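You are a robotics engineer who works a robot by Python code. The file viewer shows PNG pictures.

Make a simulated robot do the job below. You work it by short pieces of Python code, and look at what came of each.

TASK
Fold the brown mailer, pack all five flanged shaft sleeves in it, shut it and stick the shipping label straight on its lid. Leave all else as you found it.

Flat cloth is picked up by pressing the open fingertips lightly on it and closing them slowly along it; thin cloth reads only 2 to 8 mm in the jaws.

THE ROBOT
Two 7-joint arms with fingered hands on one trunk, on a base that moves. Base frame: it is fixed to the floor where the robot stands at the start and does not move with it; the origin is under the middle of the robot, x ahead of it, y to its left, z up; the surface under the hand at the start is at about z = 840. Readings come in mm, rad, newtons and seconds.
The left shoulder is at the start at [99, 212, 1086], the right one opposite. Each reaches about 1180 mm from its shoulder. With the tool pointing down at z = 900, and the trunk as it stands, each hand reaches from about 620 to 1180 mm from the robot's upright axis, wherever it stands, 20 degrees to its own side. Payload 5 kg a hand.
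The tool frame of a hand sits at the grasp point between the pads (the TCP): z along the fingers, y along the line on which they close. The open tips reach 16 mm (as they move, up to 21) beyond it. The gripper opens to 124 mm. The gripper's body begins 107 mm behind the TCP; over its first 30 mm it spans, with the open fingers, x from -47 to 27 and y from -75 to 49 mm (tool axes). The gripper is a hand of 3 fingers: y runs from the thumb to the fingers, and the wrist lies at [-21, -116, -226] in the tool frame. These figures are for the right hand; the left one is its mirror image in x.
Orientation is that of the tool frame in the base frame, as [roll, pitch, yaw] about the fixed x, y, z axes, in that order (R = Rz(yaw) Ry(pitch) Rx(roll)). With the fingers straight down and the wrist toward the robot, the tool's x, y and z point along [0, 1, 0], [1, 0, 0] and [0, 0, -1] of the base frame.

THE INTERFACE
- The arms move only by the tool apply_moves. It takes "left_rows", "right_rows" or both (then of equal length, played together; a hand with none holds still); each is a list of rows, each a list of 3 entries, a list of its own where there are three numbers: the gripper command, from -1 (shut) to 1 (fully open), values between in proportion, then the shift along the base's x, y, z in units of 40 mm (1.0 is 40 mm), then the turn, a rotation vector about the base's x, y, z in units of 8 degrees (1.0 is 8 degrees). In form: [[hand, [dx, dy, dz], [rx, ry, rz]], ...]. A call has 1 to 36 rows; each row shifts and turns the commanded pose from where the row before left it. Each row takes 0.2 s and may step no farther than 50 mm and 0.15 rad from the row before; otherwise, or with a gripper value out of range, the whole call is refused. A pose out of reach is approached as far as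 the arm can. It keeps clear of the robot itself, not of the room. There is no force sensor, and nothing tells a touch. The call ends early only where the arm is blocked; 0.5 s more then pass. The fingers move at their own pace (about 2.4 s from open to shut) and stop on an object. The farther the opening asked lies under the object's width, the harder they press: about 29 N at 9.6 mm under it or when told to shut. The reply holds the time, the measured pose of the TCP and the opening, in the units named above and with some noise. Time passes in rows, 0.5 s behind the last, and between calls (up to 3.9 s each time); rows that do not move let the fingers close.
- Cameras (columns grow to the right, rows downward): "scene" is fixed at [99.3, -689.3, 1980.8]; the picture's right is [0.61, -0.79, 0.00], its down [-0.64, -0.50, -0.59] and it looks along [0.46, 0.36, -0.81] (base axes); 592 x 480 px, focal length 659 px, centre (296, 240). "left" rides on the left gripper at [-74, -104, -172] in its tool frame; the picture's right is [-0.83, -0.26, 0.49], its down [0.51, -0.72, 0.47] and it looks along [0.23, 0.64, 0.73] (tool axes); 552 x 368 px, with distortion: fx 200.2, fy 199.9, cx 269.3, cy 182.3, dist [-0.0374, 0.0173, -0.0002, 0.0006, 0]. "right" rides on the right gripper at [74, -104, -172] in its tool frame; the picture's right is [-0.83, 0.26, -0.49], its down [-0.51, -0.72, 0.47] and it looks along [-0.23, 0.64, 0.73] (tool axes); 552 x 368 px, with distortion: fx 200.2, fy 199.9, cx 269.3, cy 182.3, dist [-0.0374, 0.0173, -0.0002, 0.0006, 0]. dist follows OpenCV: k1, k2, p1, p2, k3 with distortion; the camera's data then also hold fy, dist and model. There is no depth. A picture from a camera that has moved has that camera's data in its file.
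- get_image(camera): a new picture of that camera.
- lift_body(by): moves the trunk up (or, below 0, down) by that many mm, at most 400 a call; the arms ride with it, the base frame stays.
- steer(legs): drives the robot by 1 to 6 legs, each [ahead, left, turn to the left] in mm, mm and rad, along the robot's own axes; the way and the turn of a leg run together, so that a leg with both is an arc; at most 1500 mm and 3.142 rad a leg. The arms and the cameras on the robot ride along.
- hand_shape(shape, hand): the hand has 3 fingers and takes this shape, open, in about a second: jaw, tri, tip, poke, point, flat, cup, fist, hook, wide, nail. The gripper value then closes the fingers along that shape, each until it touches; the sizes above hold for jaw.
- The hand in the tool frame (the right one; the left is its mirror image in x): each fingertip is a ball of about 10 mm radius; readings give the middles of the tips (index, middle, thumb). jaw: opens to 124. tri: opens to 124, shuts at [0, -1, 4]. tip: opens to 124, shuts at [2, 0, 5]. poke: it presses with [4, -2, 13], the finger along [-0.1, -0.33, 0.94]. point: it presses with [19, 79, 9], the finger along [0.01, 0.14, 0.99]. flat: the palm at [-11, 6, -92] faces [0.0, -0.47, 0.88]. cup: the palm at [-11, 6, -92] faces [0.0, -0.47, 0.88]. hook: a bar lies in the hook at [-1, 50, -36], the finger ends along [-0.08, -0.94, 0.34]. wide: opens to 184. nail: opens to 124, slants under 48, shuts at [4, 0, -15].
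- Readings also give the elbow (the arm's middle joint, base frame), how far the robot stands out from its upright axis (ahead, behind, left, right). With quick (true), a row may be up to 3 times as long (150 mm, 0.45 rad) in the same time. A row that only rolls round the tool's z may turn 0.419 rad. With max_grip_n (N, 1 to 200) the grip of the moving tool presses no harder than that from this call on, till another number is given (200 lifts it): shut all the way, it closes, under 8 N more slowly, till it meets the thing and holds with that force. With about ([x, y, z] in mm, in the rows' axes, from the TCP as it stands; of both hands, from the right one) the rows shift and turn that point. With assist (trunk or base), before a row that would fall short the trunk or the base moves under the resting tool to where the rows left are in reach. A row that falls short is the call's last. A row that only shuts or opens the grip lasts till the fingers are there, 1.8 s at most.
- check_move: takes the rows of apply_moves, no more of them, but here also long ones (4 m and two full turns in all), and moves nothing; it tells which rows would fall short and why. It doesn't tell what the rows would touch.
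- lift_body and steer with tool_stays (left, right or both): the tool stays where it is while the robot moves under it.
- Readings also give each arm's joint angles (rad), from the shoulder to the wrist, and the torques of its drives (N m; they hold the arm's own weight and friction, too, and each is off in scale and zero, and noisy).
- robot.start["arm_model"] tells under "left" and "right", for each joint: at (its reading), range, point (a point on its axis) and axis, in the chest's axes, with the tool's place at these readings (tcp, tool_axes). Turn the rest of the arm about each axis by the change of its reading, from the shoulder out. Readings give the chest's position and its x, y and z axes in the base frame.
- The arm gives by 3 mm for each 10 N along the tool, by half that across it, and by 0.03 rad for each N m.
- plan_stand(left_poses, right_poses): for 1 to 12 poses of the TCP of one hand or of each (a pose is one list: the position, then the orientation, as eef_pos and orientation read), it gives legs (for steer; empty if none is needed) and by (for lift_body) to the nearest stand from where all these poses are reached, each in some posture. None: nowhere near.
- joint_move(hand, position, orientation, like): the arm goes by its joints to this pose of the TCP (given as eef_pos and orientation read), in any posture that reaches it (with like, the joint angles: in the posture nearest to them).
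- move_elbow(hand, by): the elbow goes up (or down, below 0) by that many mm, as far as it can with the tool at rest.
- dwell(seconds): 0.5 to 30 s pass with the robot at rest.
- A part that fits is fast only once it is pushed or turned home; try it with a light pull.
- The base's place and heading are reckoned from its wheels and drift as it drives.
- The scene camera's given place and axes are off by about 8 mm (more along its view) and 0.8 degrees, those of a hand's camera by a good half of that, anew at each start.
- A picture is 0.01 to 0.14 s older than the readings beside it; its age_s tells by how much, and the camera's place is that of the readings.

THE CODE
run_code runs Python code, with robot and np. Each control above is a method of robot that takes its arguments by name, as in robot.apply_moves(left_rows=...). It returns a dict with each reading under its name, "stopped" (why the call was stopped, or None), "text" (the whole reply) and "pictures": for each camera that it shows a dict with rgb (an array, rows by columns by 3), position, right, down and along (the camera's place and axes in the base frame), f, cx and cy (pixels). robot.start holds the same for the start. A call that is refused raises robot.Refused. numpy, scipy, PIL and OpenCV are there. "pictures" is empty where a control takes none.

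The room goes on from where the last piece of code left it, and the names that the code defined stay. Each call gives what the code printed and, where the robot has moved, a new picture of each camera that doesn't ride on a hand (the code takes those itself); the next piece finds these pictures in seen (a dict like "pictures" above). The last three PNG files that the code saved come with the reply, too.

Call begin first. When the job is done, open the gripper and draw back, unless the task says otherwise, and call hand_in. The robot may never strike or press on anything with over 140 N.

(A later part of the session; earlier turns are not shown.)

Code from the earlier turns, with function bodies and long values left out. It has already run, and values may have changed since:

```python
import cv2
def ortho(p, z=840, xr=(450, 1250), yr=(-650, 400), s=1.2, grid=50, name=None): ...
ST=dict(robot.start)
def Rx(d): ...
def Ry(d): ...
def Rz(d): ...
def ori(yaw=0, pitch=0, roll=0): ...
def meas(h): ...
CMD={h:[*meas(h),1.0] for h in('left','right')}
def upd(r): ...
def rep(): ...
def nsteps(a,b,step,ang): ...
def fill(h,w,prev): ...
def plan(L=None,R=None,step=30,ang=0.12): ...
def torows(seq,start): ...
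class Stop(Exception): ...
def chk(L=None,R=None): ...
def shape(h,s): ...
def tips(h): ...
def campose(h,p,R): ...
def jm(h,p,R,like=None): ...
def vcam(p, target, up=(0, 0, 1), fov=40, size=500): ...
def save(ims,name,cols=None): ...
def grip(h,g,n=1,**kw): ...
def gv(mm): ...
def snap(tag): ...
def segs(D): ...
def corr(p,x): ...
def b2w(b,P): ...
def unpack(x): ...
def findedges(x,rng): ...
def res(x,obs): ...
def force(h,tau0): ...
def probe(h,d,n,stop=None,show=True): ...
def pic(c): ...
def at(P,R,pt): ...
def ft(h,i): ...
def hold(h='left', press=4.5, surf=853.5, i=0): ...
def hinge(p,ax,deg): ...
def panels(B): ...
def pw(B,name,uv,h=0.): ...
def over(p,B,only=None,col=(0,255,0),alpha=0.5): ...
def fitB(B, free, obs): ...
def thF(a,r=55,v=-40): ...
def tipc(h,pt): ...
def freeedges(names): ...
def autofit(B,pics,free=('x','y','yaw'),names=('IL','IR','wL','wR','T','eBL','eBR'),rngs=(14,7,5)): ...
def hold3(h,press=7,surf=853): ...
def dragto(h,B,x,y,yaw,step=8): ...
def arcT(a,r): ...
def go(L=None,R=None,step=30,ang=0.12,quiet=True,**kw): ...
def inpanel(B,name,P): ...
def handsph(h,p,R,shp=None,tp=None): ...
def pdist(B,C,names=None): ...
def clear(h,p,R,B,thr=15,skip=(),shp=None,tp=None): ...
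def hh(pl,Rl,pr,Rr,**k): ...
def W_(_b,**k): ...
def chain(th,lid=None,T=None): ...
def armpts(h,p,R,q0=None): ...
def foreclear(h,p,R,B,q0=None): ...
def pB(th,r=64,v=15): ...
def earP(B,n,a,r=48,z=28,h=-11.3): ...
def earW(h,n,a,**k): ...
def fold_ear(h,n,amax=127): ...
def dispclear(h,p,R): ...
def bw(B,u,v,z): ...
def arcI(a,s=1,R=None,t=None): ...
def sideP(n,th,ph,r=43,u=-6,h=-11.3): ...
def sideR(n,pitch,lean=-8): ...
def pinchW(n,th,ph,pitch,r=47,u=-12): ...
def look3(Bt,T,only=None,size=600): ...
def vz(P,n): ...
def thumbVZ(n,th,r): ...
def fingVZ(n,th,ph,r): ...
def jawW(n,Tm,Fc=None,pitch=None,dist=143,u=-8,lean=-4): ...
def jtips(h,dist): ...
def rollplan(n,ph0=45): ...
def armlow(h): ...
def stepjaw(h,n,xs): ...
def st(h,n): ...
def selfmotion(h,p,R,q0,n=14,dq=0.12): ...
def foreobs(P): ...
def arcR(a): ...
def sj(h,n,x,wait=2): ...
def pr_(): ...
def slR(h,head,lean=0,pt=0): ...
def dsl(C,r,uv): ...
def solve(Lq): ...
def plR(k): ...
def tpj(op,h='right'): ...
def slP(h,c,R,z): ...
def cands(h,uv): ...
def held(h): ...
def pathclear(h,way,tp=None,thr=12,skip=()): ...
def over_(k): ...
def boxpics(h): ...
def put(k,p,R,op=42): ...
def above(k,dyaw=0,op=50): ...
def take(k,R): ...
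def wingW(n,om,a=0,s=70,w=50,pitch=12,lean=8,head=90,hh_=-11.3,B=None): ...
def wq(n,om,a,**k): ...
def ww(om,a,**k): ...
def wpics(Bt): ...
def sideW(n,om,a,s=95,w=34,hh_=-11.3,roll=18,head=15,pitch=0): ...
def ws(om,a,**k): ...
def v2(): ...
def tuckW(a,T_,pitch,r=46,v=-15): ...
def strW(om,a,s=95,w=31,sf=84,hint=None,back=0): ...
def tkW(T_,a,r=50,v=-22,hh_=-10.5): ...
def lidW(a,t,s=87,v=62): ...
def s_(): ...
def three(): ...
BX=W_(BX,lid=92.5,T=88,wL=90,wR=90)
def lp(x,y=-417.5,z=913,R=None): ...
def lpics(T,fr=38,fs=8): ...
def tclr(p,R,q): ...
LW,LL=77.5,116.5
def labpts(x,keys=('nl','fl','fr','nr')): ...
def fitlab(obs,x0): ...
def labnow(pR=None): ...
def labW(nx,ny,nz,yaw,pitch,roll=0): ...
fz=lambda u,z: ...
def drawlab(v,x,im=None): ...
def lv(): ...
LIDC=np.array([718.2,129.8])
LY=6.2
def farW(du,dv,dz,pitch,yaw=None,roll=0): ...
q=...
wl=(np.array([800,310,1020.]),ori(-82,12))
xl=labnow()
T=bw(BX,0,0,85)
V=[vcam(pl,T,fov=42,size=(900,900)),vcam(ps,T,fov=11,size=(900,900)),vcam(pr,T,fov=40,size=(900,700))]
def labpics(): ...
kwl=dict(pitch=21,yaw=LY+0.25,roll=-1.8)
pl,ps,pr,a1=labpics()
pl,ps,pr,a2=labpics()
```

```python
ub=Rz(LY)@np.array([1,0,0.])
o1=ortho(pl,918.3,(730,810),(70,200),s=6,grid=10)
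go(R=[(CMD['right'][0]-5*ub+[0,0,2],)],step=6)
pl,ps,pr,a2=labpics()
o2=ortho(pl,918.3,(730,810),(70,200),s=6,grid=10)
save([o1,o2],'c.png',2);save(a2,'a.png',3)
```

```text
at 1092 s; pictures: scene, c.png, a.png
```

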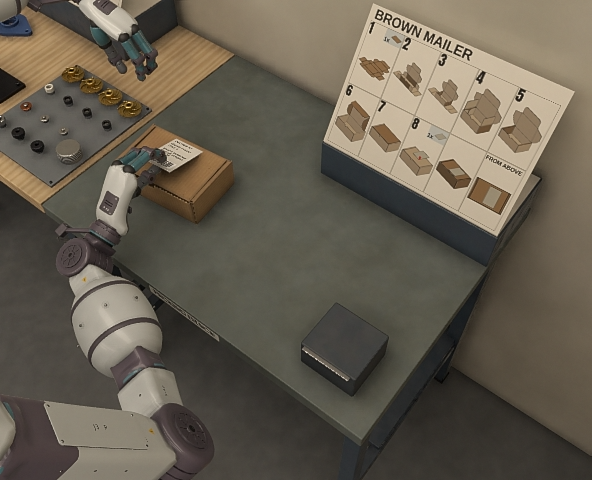

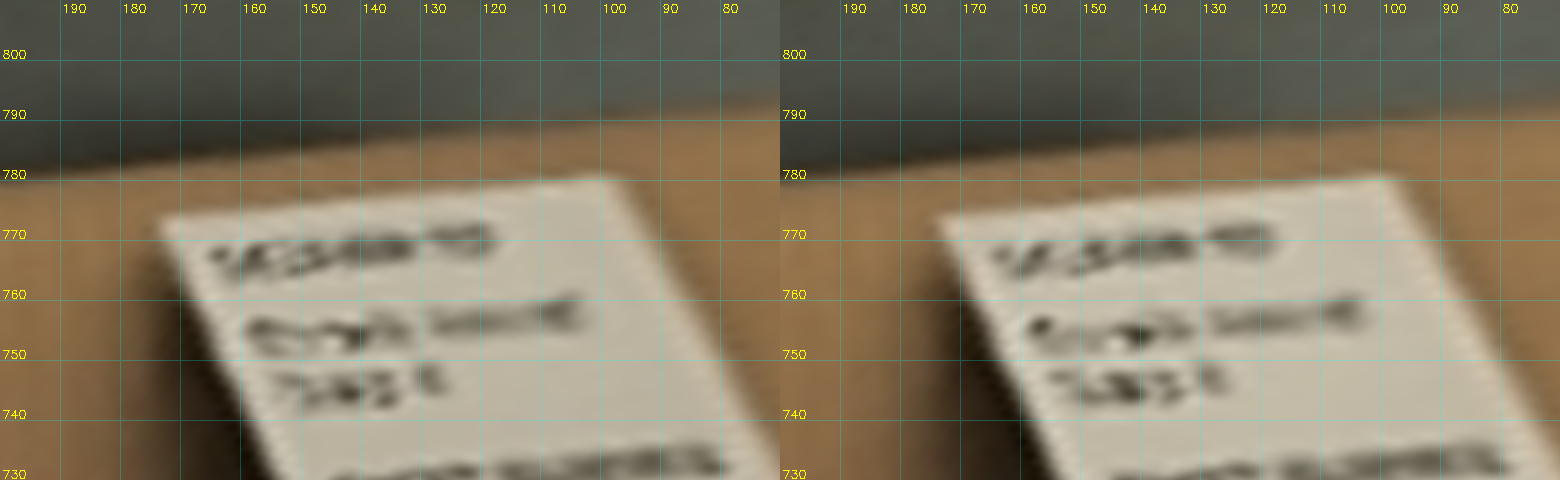

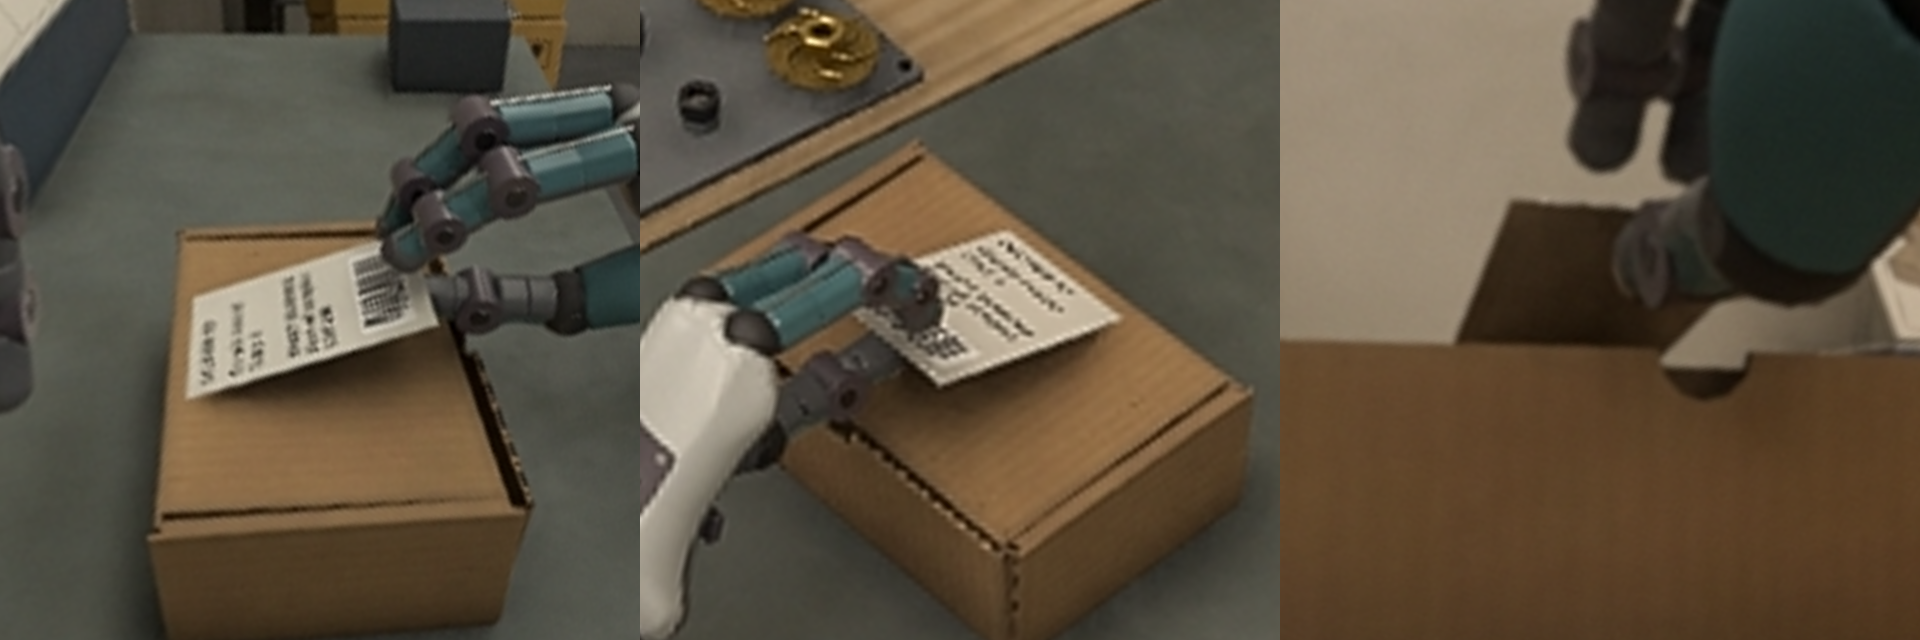

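```python
p=CMD['right'][0].copy()
go(R=[(p-12*ub+[0,0,2],),(p-40*ub+[0,0,6],)],step=14)
go(R=[(p-60*ub+[0,-30,50],)],step=25)
pl,ps,pr,a2=labpics()
save(a2,'a.png',3);save([ortho(ps,916.5,(630,810),(0,260),s=3.6,grid=20),ortho(pl,916.5,(630,810),(0,260),s=3.6,grid=20)],'c.png',2)
```

```text
at 1095 s; pictures: scene, a.png, c.png
```

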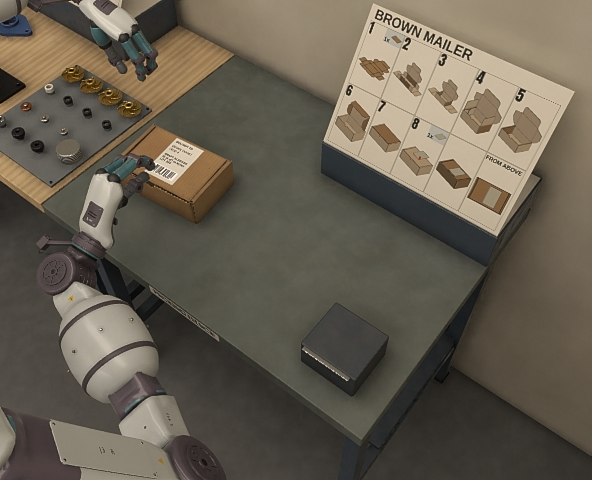

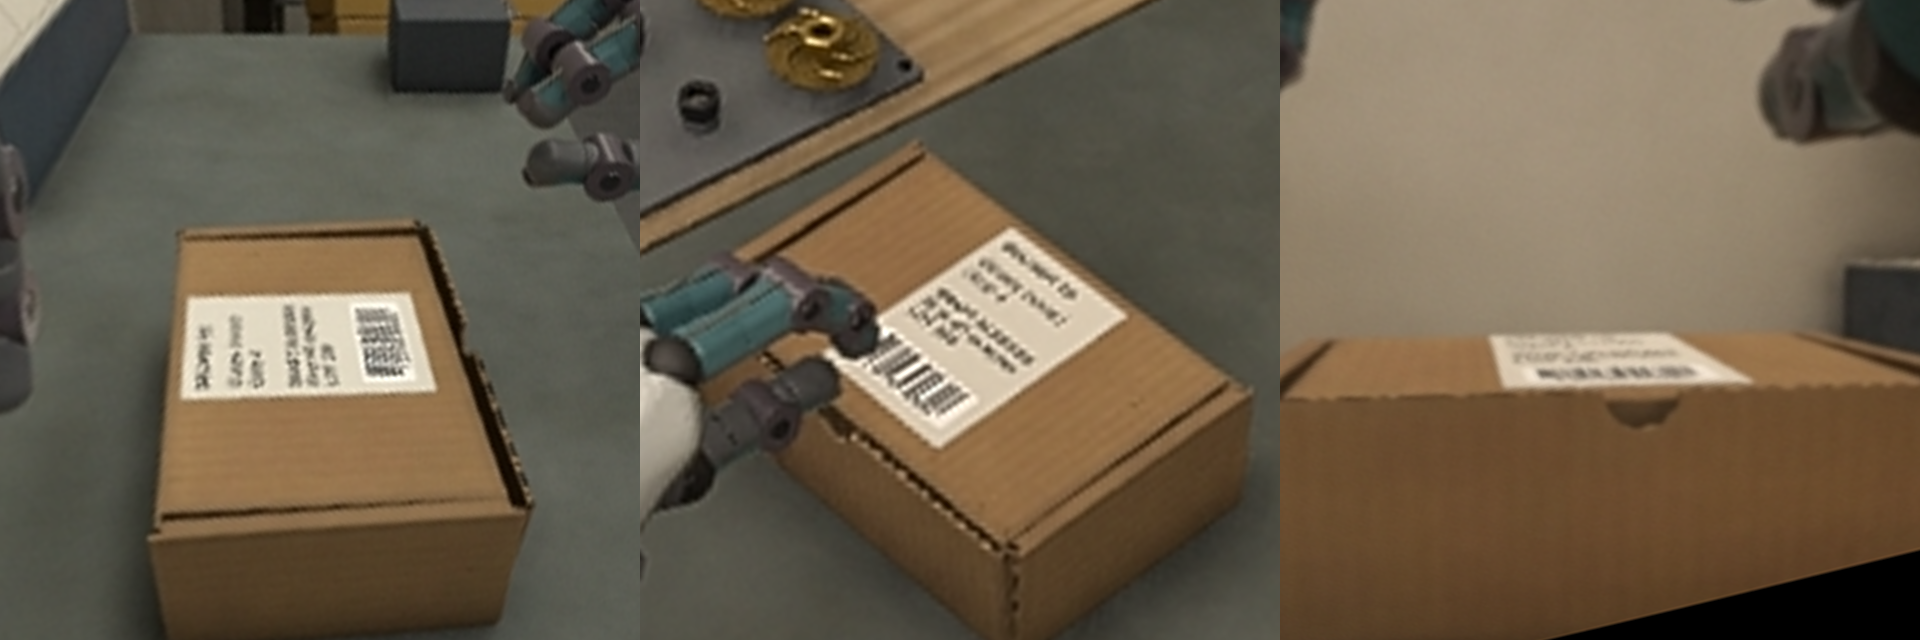

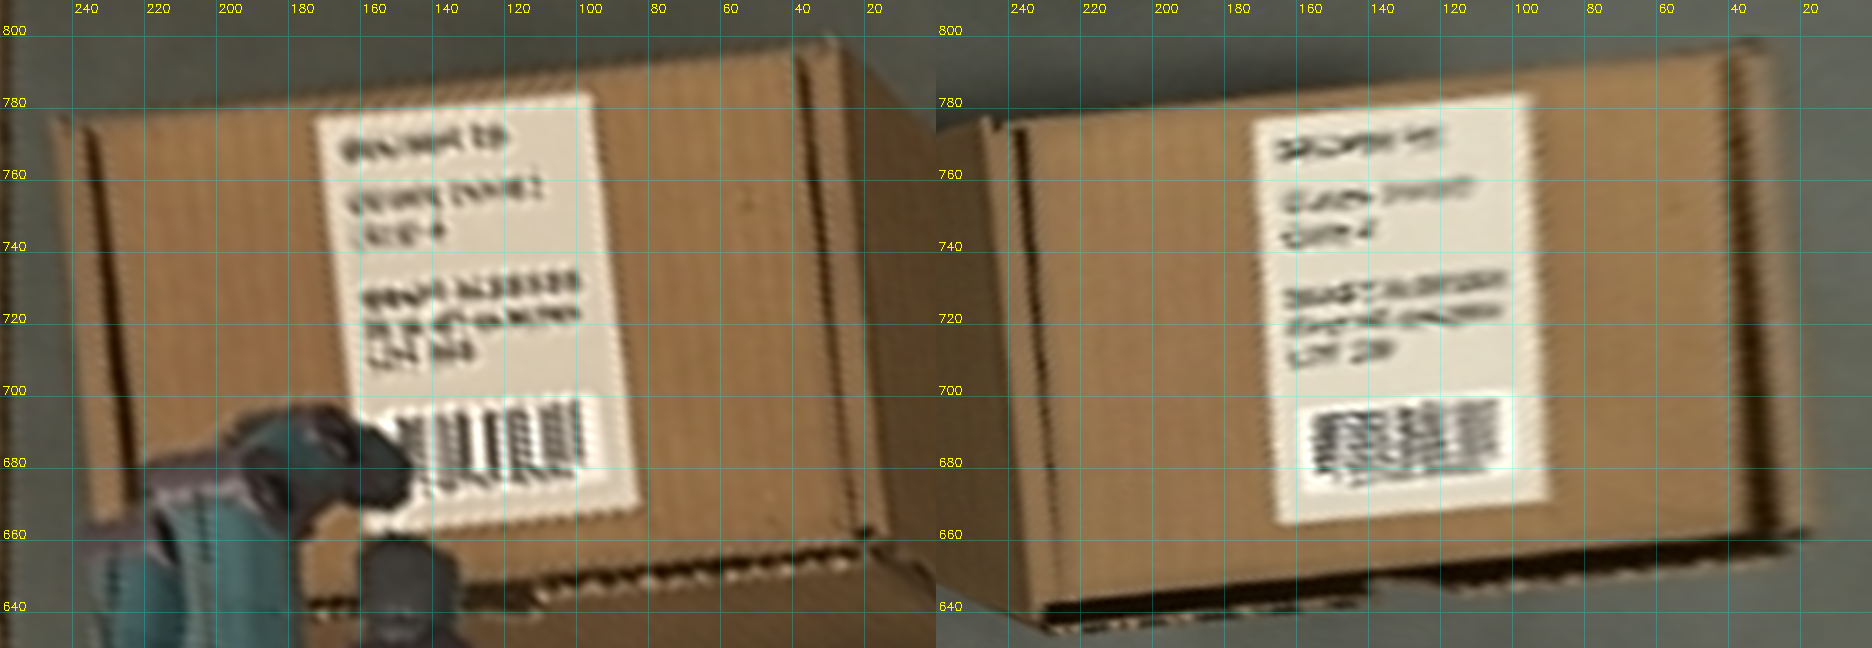

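```python
go(R=[(np.array([600,-60,1030.]),ori(10,55),1),(np.array([620,-200,1050.]),ori(25,20),1)],step=30,ang=0.14);print(armlow('right'))
BX=W_(BX,x=715.5,y=129.5,yaw=6.1)
LABC=np.array([722.5,129.5]);Rp_=Rz(6.0)@ori(-90,0)
def press(du,dv,Fmax=14,g=None):
    c=np.r_[LABC,0]+Rz(5.6)@np.array([du,dv,0]);zs=916+du*0.04+10
    P=lambda z:(at(np.r_[c[:2],z],Rp_,[2,0,4.5]),Rp_,g)
    go(L=[P(zs+16),P(zs+6)],step=22,ang=0.14);t0=np.array(ST['left_joint torques'])
    for z in(-3,-8,-12,-15,-18):
        go(L=[P(zs+z)],step=4);F=force('left',t0)
        if F[2]>Fmax:break
    go(L=[(None,None,None)]*3)
    print((du,dv),z,force('left',t0).round(1),tips('left')[:,2].round(1))
    go(L=[P(zs+2)],step=6);go(L=[P(zs+16)],step=14)
go(L=[(np.array([725,150,985.]),Rp_,-1)],step=30);grip('left',-1,1)
press(0,0)
pl=pic('left');ps=pic('scene')
save([ortho(ps,916.5,(630,810),(0,260),s=3.6,grid=20),vcam(pl,bw(BX,0,0,75),fov=60,size=648)['rgb']],'c.png',2)
```

```text
low 1164 at [ 461. -295.] elbow [ 193. -647. 1254.] disp 253
(0, 0) -12 [-1.   1.7 14.3] [925.8 927.4 928.1]
at 1107 s; pictures: scene, c.png
```

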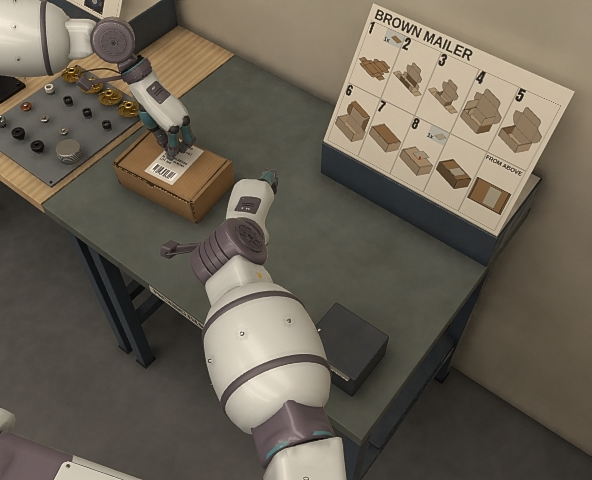

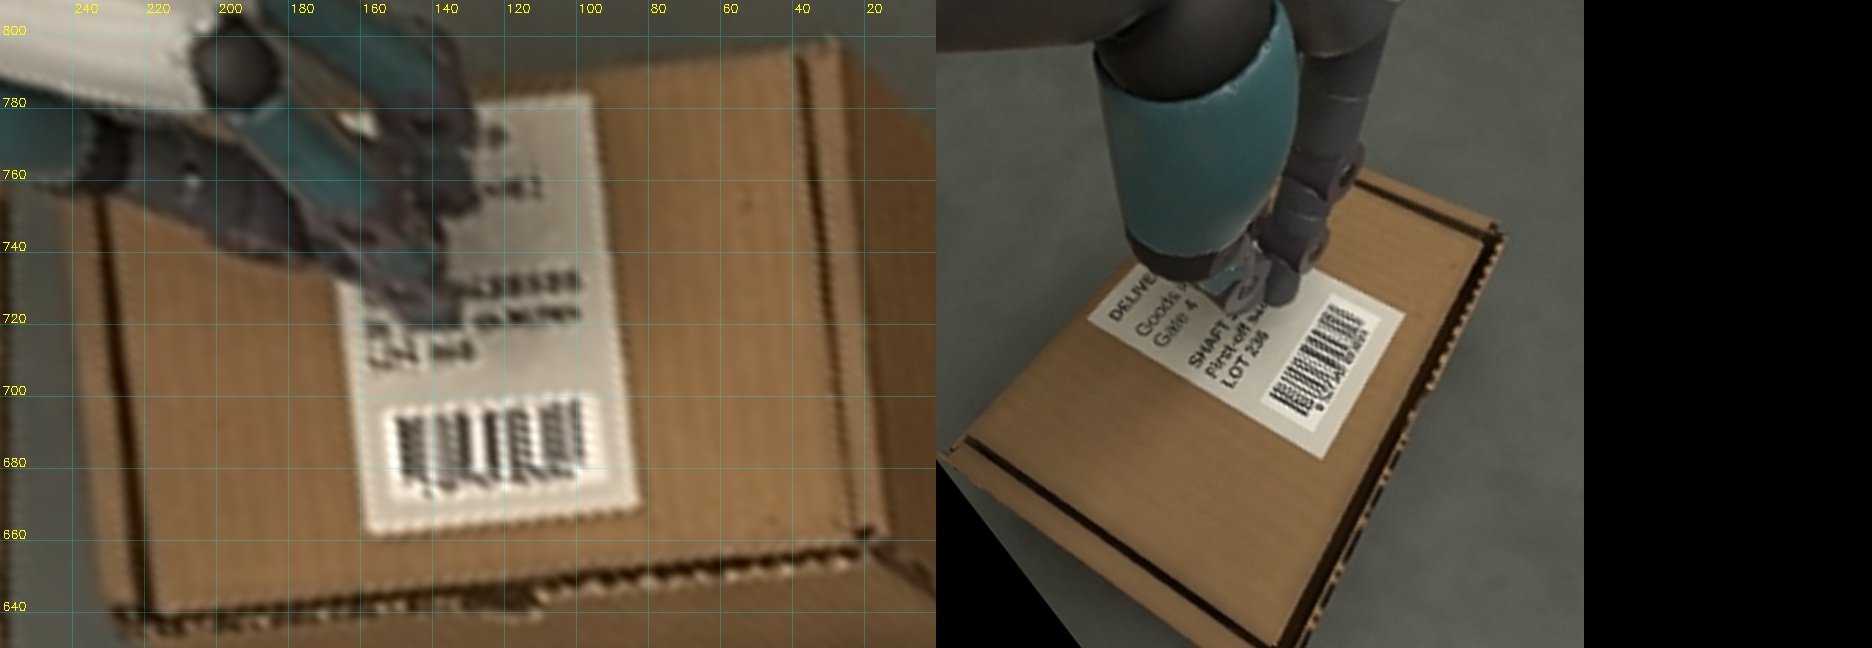

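```python
for du,dv in[(36,0),(36,24),(0,24),(-36,24),(-36,0),(-36,-24),(0,-24),(36,-24)]: press(du,dv,Fmax=13)
go(L=[(np.array([735,150,990.]),Rp_)],step=25);go(L=[(np.array([800,310,1020.]),ori(-82,12))],step=30)
pl,ps,pr,a2=labpics()
save(a2,'a.png',3);save([ortho(ps,916.5,(630,810),(0,260),s=3.6,grid=20),ortho(pl,916.5,(630,810),(0,260),s=3.6,grid=20)],'c.png',2)
```

```text
(36, 0) -12 [-1.1  0.1 15.6] [926.3 927.9 928.6]
(36, 24) -12 [-1.2  2.2 14.1] [926.1 927.3 927.9]
(0, 24) -12 [-2.9  0.9 14.5] [925.9 926.9 927.6]
(-36, 24) -12 [ 0.1  0.  15.3] [923.5 925.3 925.6]
(-36, 0) -12 [-2.5  0.2 13.7] [924.1 926.  926.4]
(-36, -24) -12 [-0.  -0.3 17.3] [922.9 923.9 925. ]
(0, -24) -12 [ 1.1 -1.  13.1] [925.  926.1 927.2]
(36, -24) -15 [ 0.6  0.9 16.9] [926.2 926.8 927.9]
at 1161 s; pictures: scene, a.png, c.png
```

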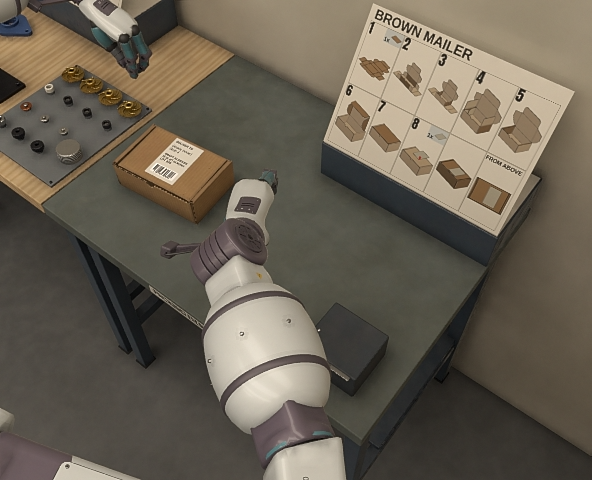

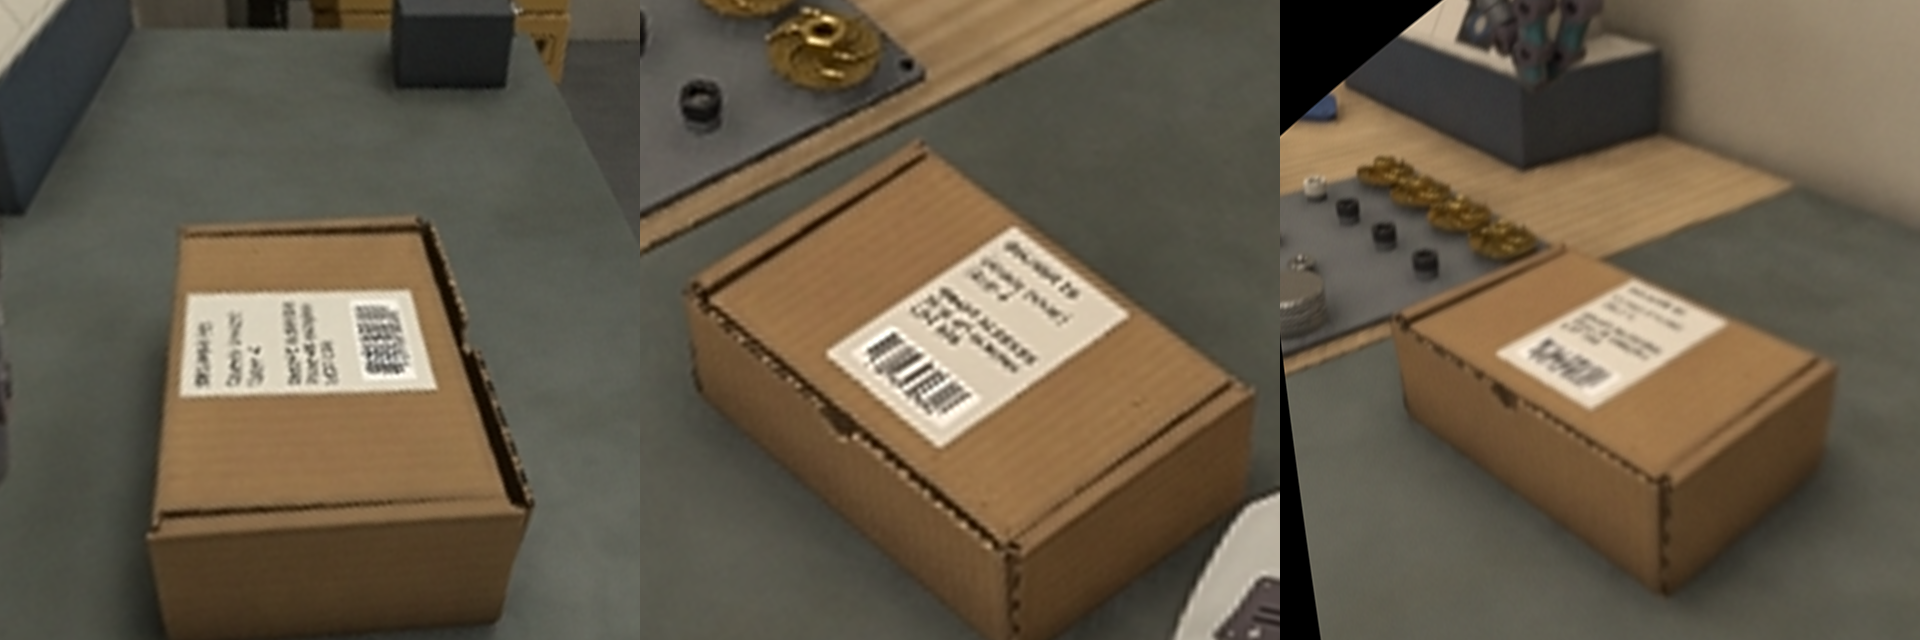

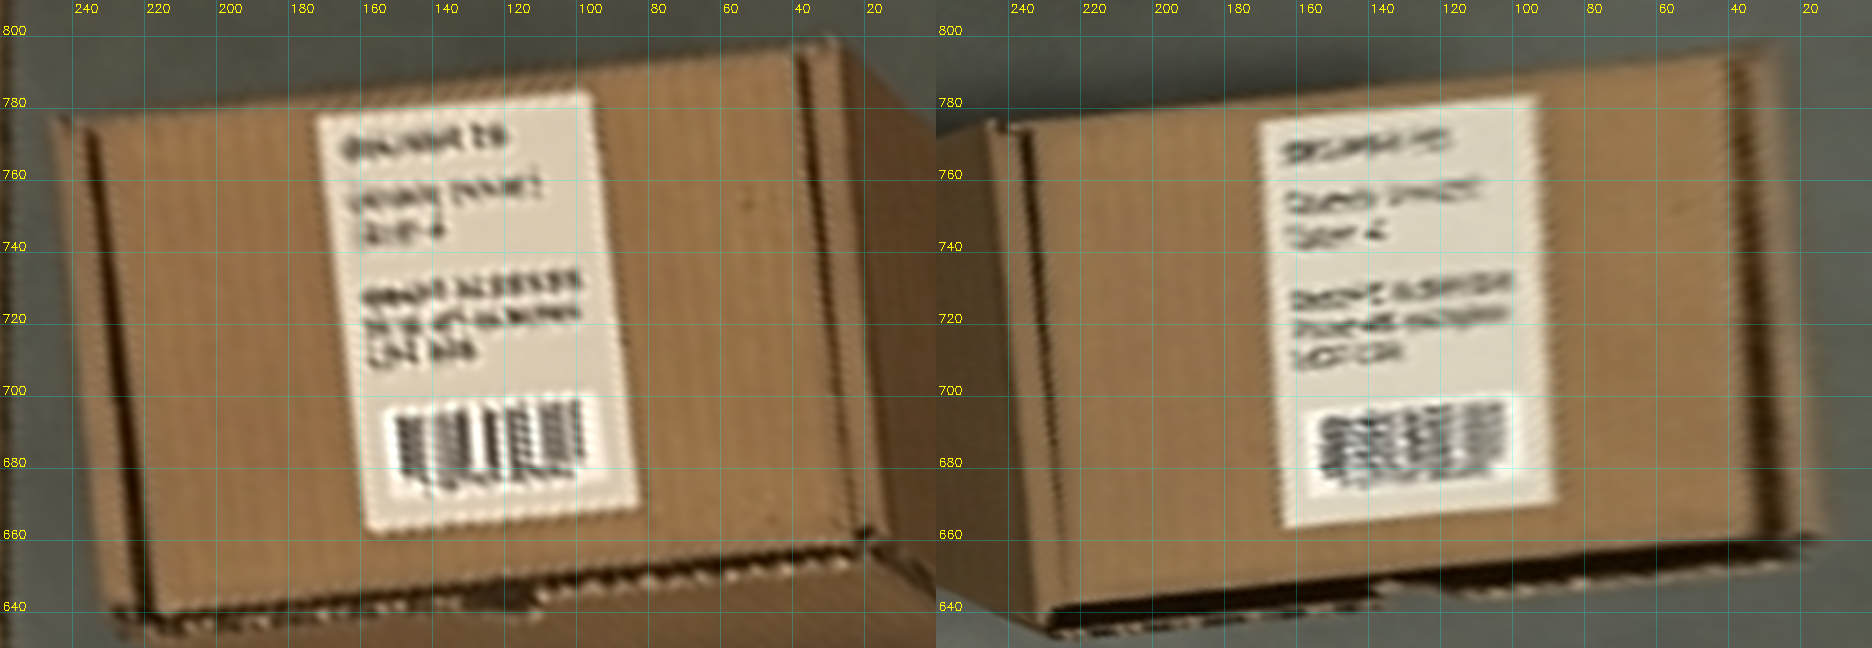

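```python
P=lambda dv,z:(at(np.r_[LABC+(Rz(5.6)@[0,dv,0])[:2],z],Rp_,[2,0,4.5]),Rp_)
go(L=[(np.array([735,150,990.]),Rp_),P(6,942),P(6,932)],step=25,ang=0.14);t0=np.array(ST['left_joint torques'])
go(L=[P(6,919)],step=4);print(force('left',t0).round(1),tips('left')[0].round(1))
go(L=[P(-8,919)],step=2.5);print(force('left',t0).round(1),tips('left')[0].round(1))
go(L=[P(-6,930)],step=5);go(L=[P(-6,945),(np.array([735,150,990.]),Rp_),(np.array([800,310,1020.]),ori(-82,12))],step=28)
pl,ps,pr,a2=labpics()
save([ortho(ps,916.5,(630,810),(0,260),s=3.6,grid=20),ortho(pl,916.5,(630,810),(0,260),s=3.6,grid=20)],'c.png',2)
```

```text
[-0.4  0.1  7.8] [715.6 130.2 924.7]
[-0.6  3.7  8.9] [718.  118.2 925.5]
at 1172 s; pictures: scene, c.png
```

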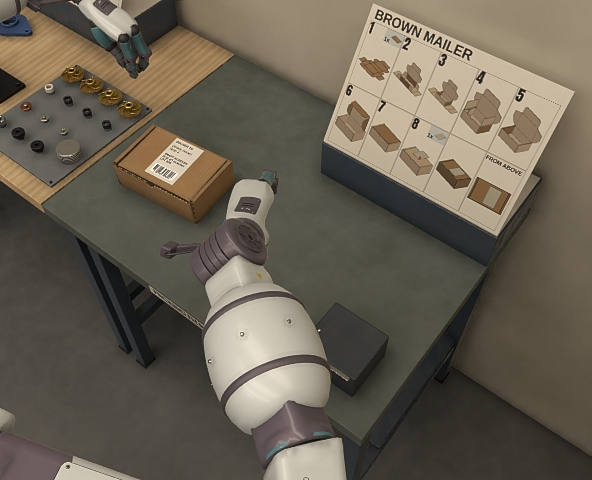

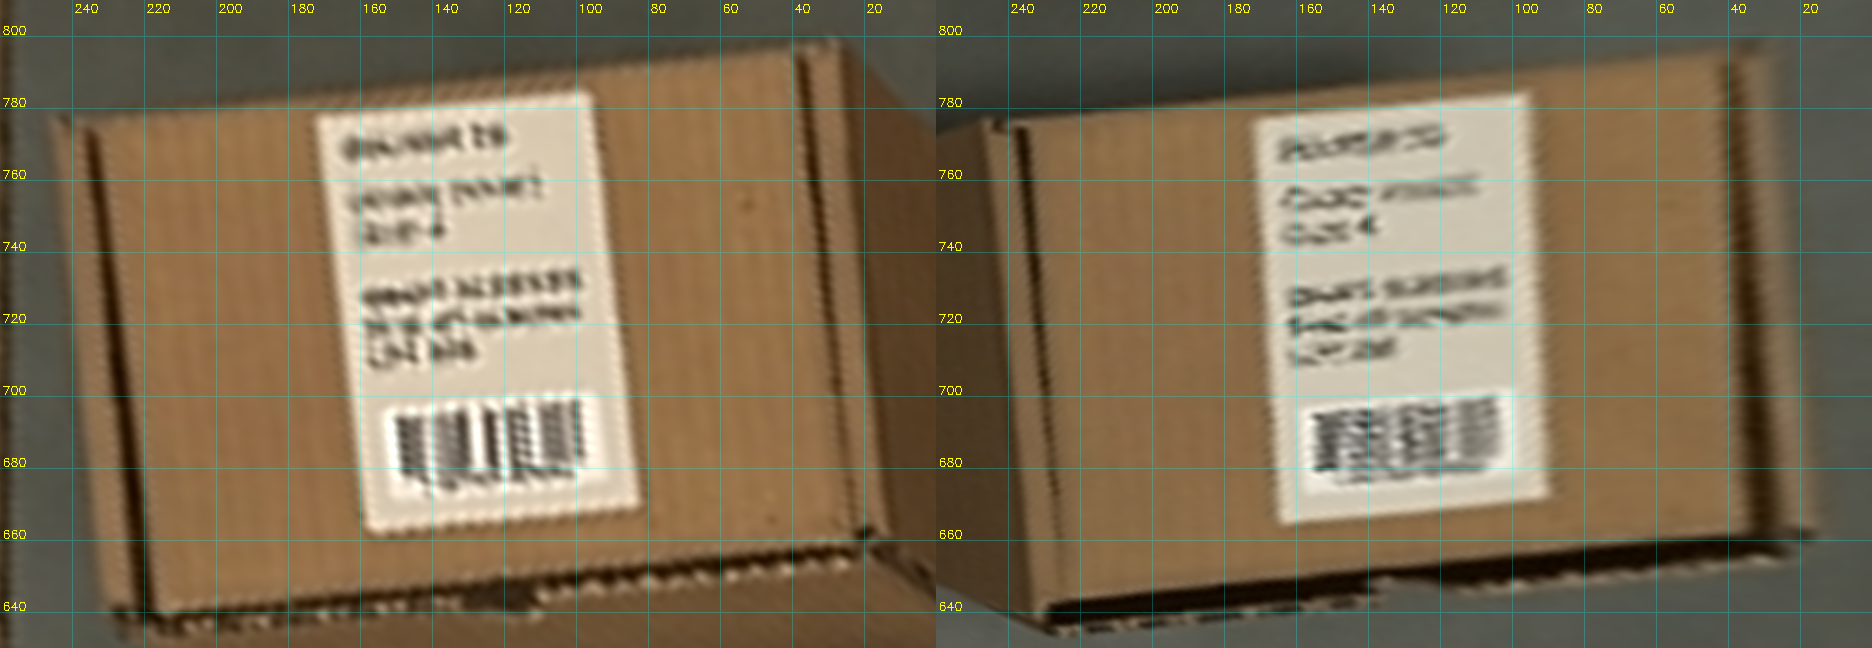

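```python
wl=[(np.array([680,340,1120.]),ori(-50,15),1),(np.array([620,380,1130.]),ori(-20,20),1)];wr=[(np.array([650,-230,1110.]),ori(25,20),1),(np.array([640,-300,1130.]),ori(15,20),1)]
chk(L=wl,R=wr)
try: go(L=wl,R=wr,step=30,ang=0.12)
except Stop as e: print(e)
grip('left',1,1);upd(robot.dwell(seconds=15));rep()
ps=pic('scene');s0=robot.start['pictures']['scene']['rgb']
up=lambda a:cv2.resize(a,None,fx=1.65,fy=1.65,interpolation=cv2.INTER_CUBIC)
save([up(s0),up(ps['rgb'])],'a.png',2)
T=bw(BX,0,0,45);save([vcam(pic('left'),T,fov=42,size=640)['rgb'],vcam(ps,T,fov=12,size=640)['rgb'],vcam(pic('right'),T,fov=32,size=640)['rgb']],'b.png',3)
```

```text
every row is in reach
left fingertips at the last pose, as now bent (base frame): [[625.0, 373.0, 1129.0], [630.0, 394.0, 1130.0], [618.0, 385.0, 1128.0]]
right fingertips at the last pose, as now bent (base frame): [[702.0, -271.0, 1150.0], [710.0, -293.0, 1150.0], [575.0, -317.0, 1104.0]]
L [ 619.1  381.5 1131.9] err [-0.9  1.5  1.9] ang [0.4 0.1 0. ] open 115.3 q [ 1.46  1.54 -1.36  2.15  1.05 -0.55  0.53]
R [ 641.7 -299.9 1130.7] err [1.7 0.1 0.7] ang [ 0.  -0.1  0.1] open 123.1 q [ 1.26  1.36 -1.13  2.22  0.75 -0.79  0.87]
at 1195 s; pictures: scene, a.png, b.png
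```

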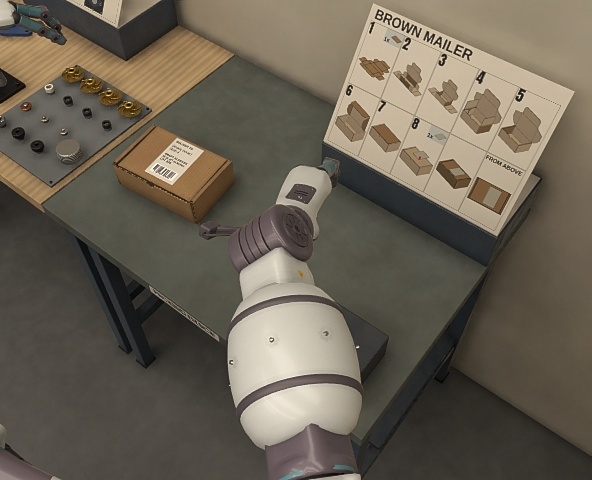

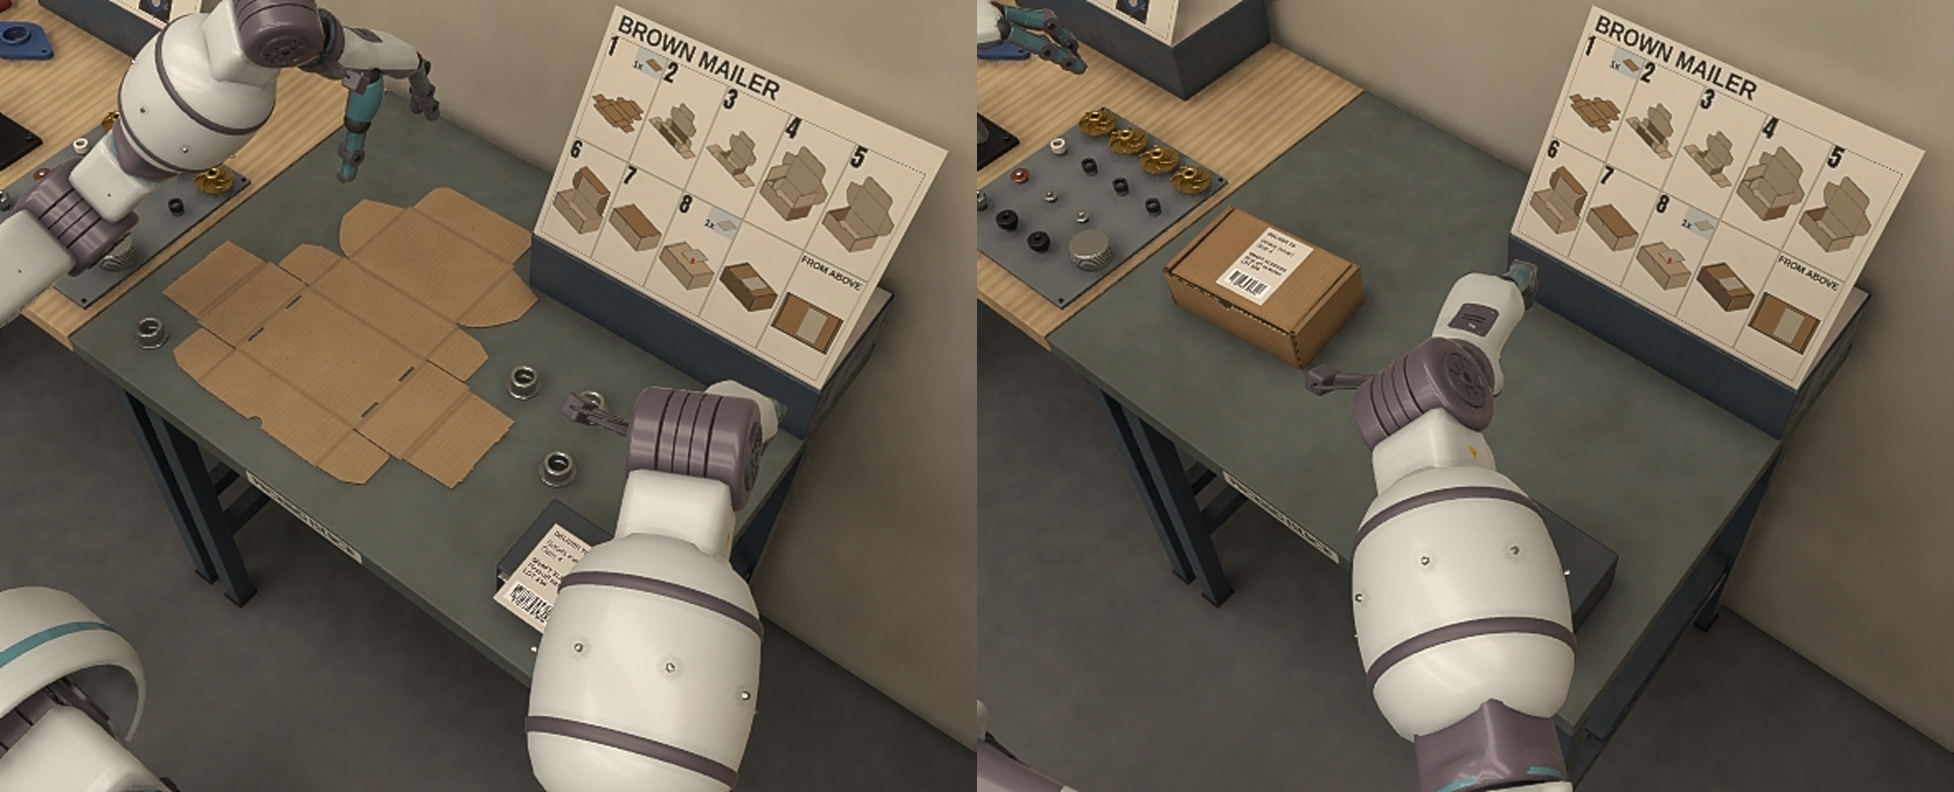

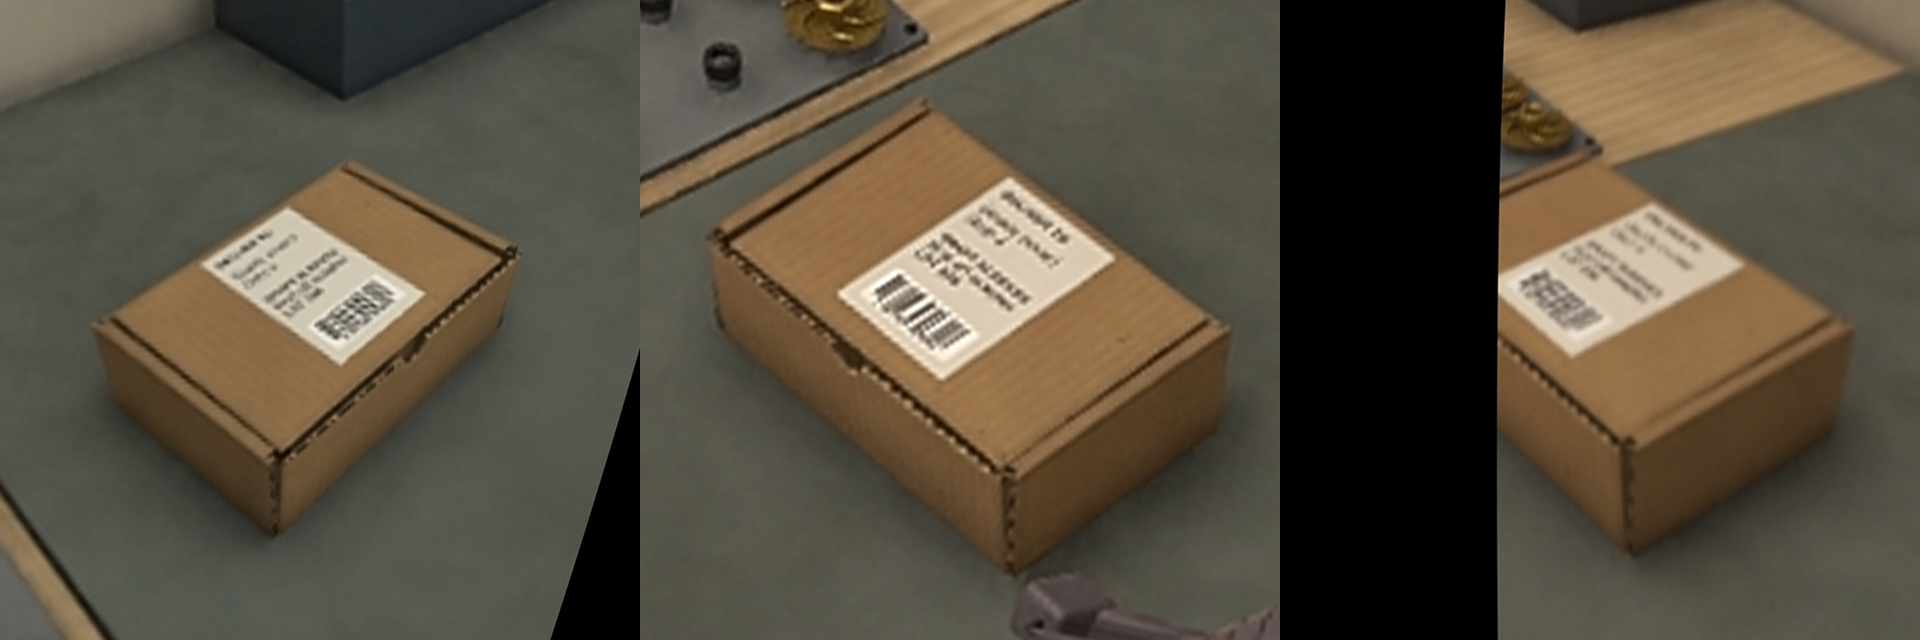

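Request:
hand_in()

```text
Handed in.
```

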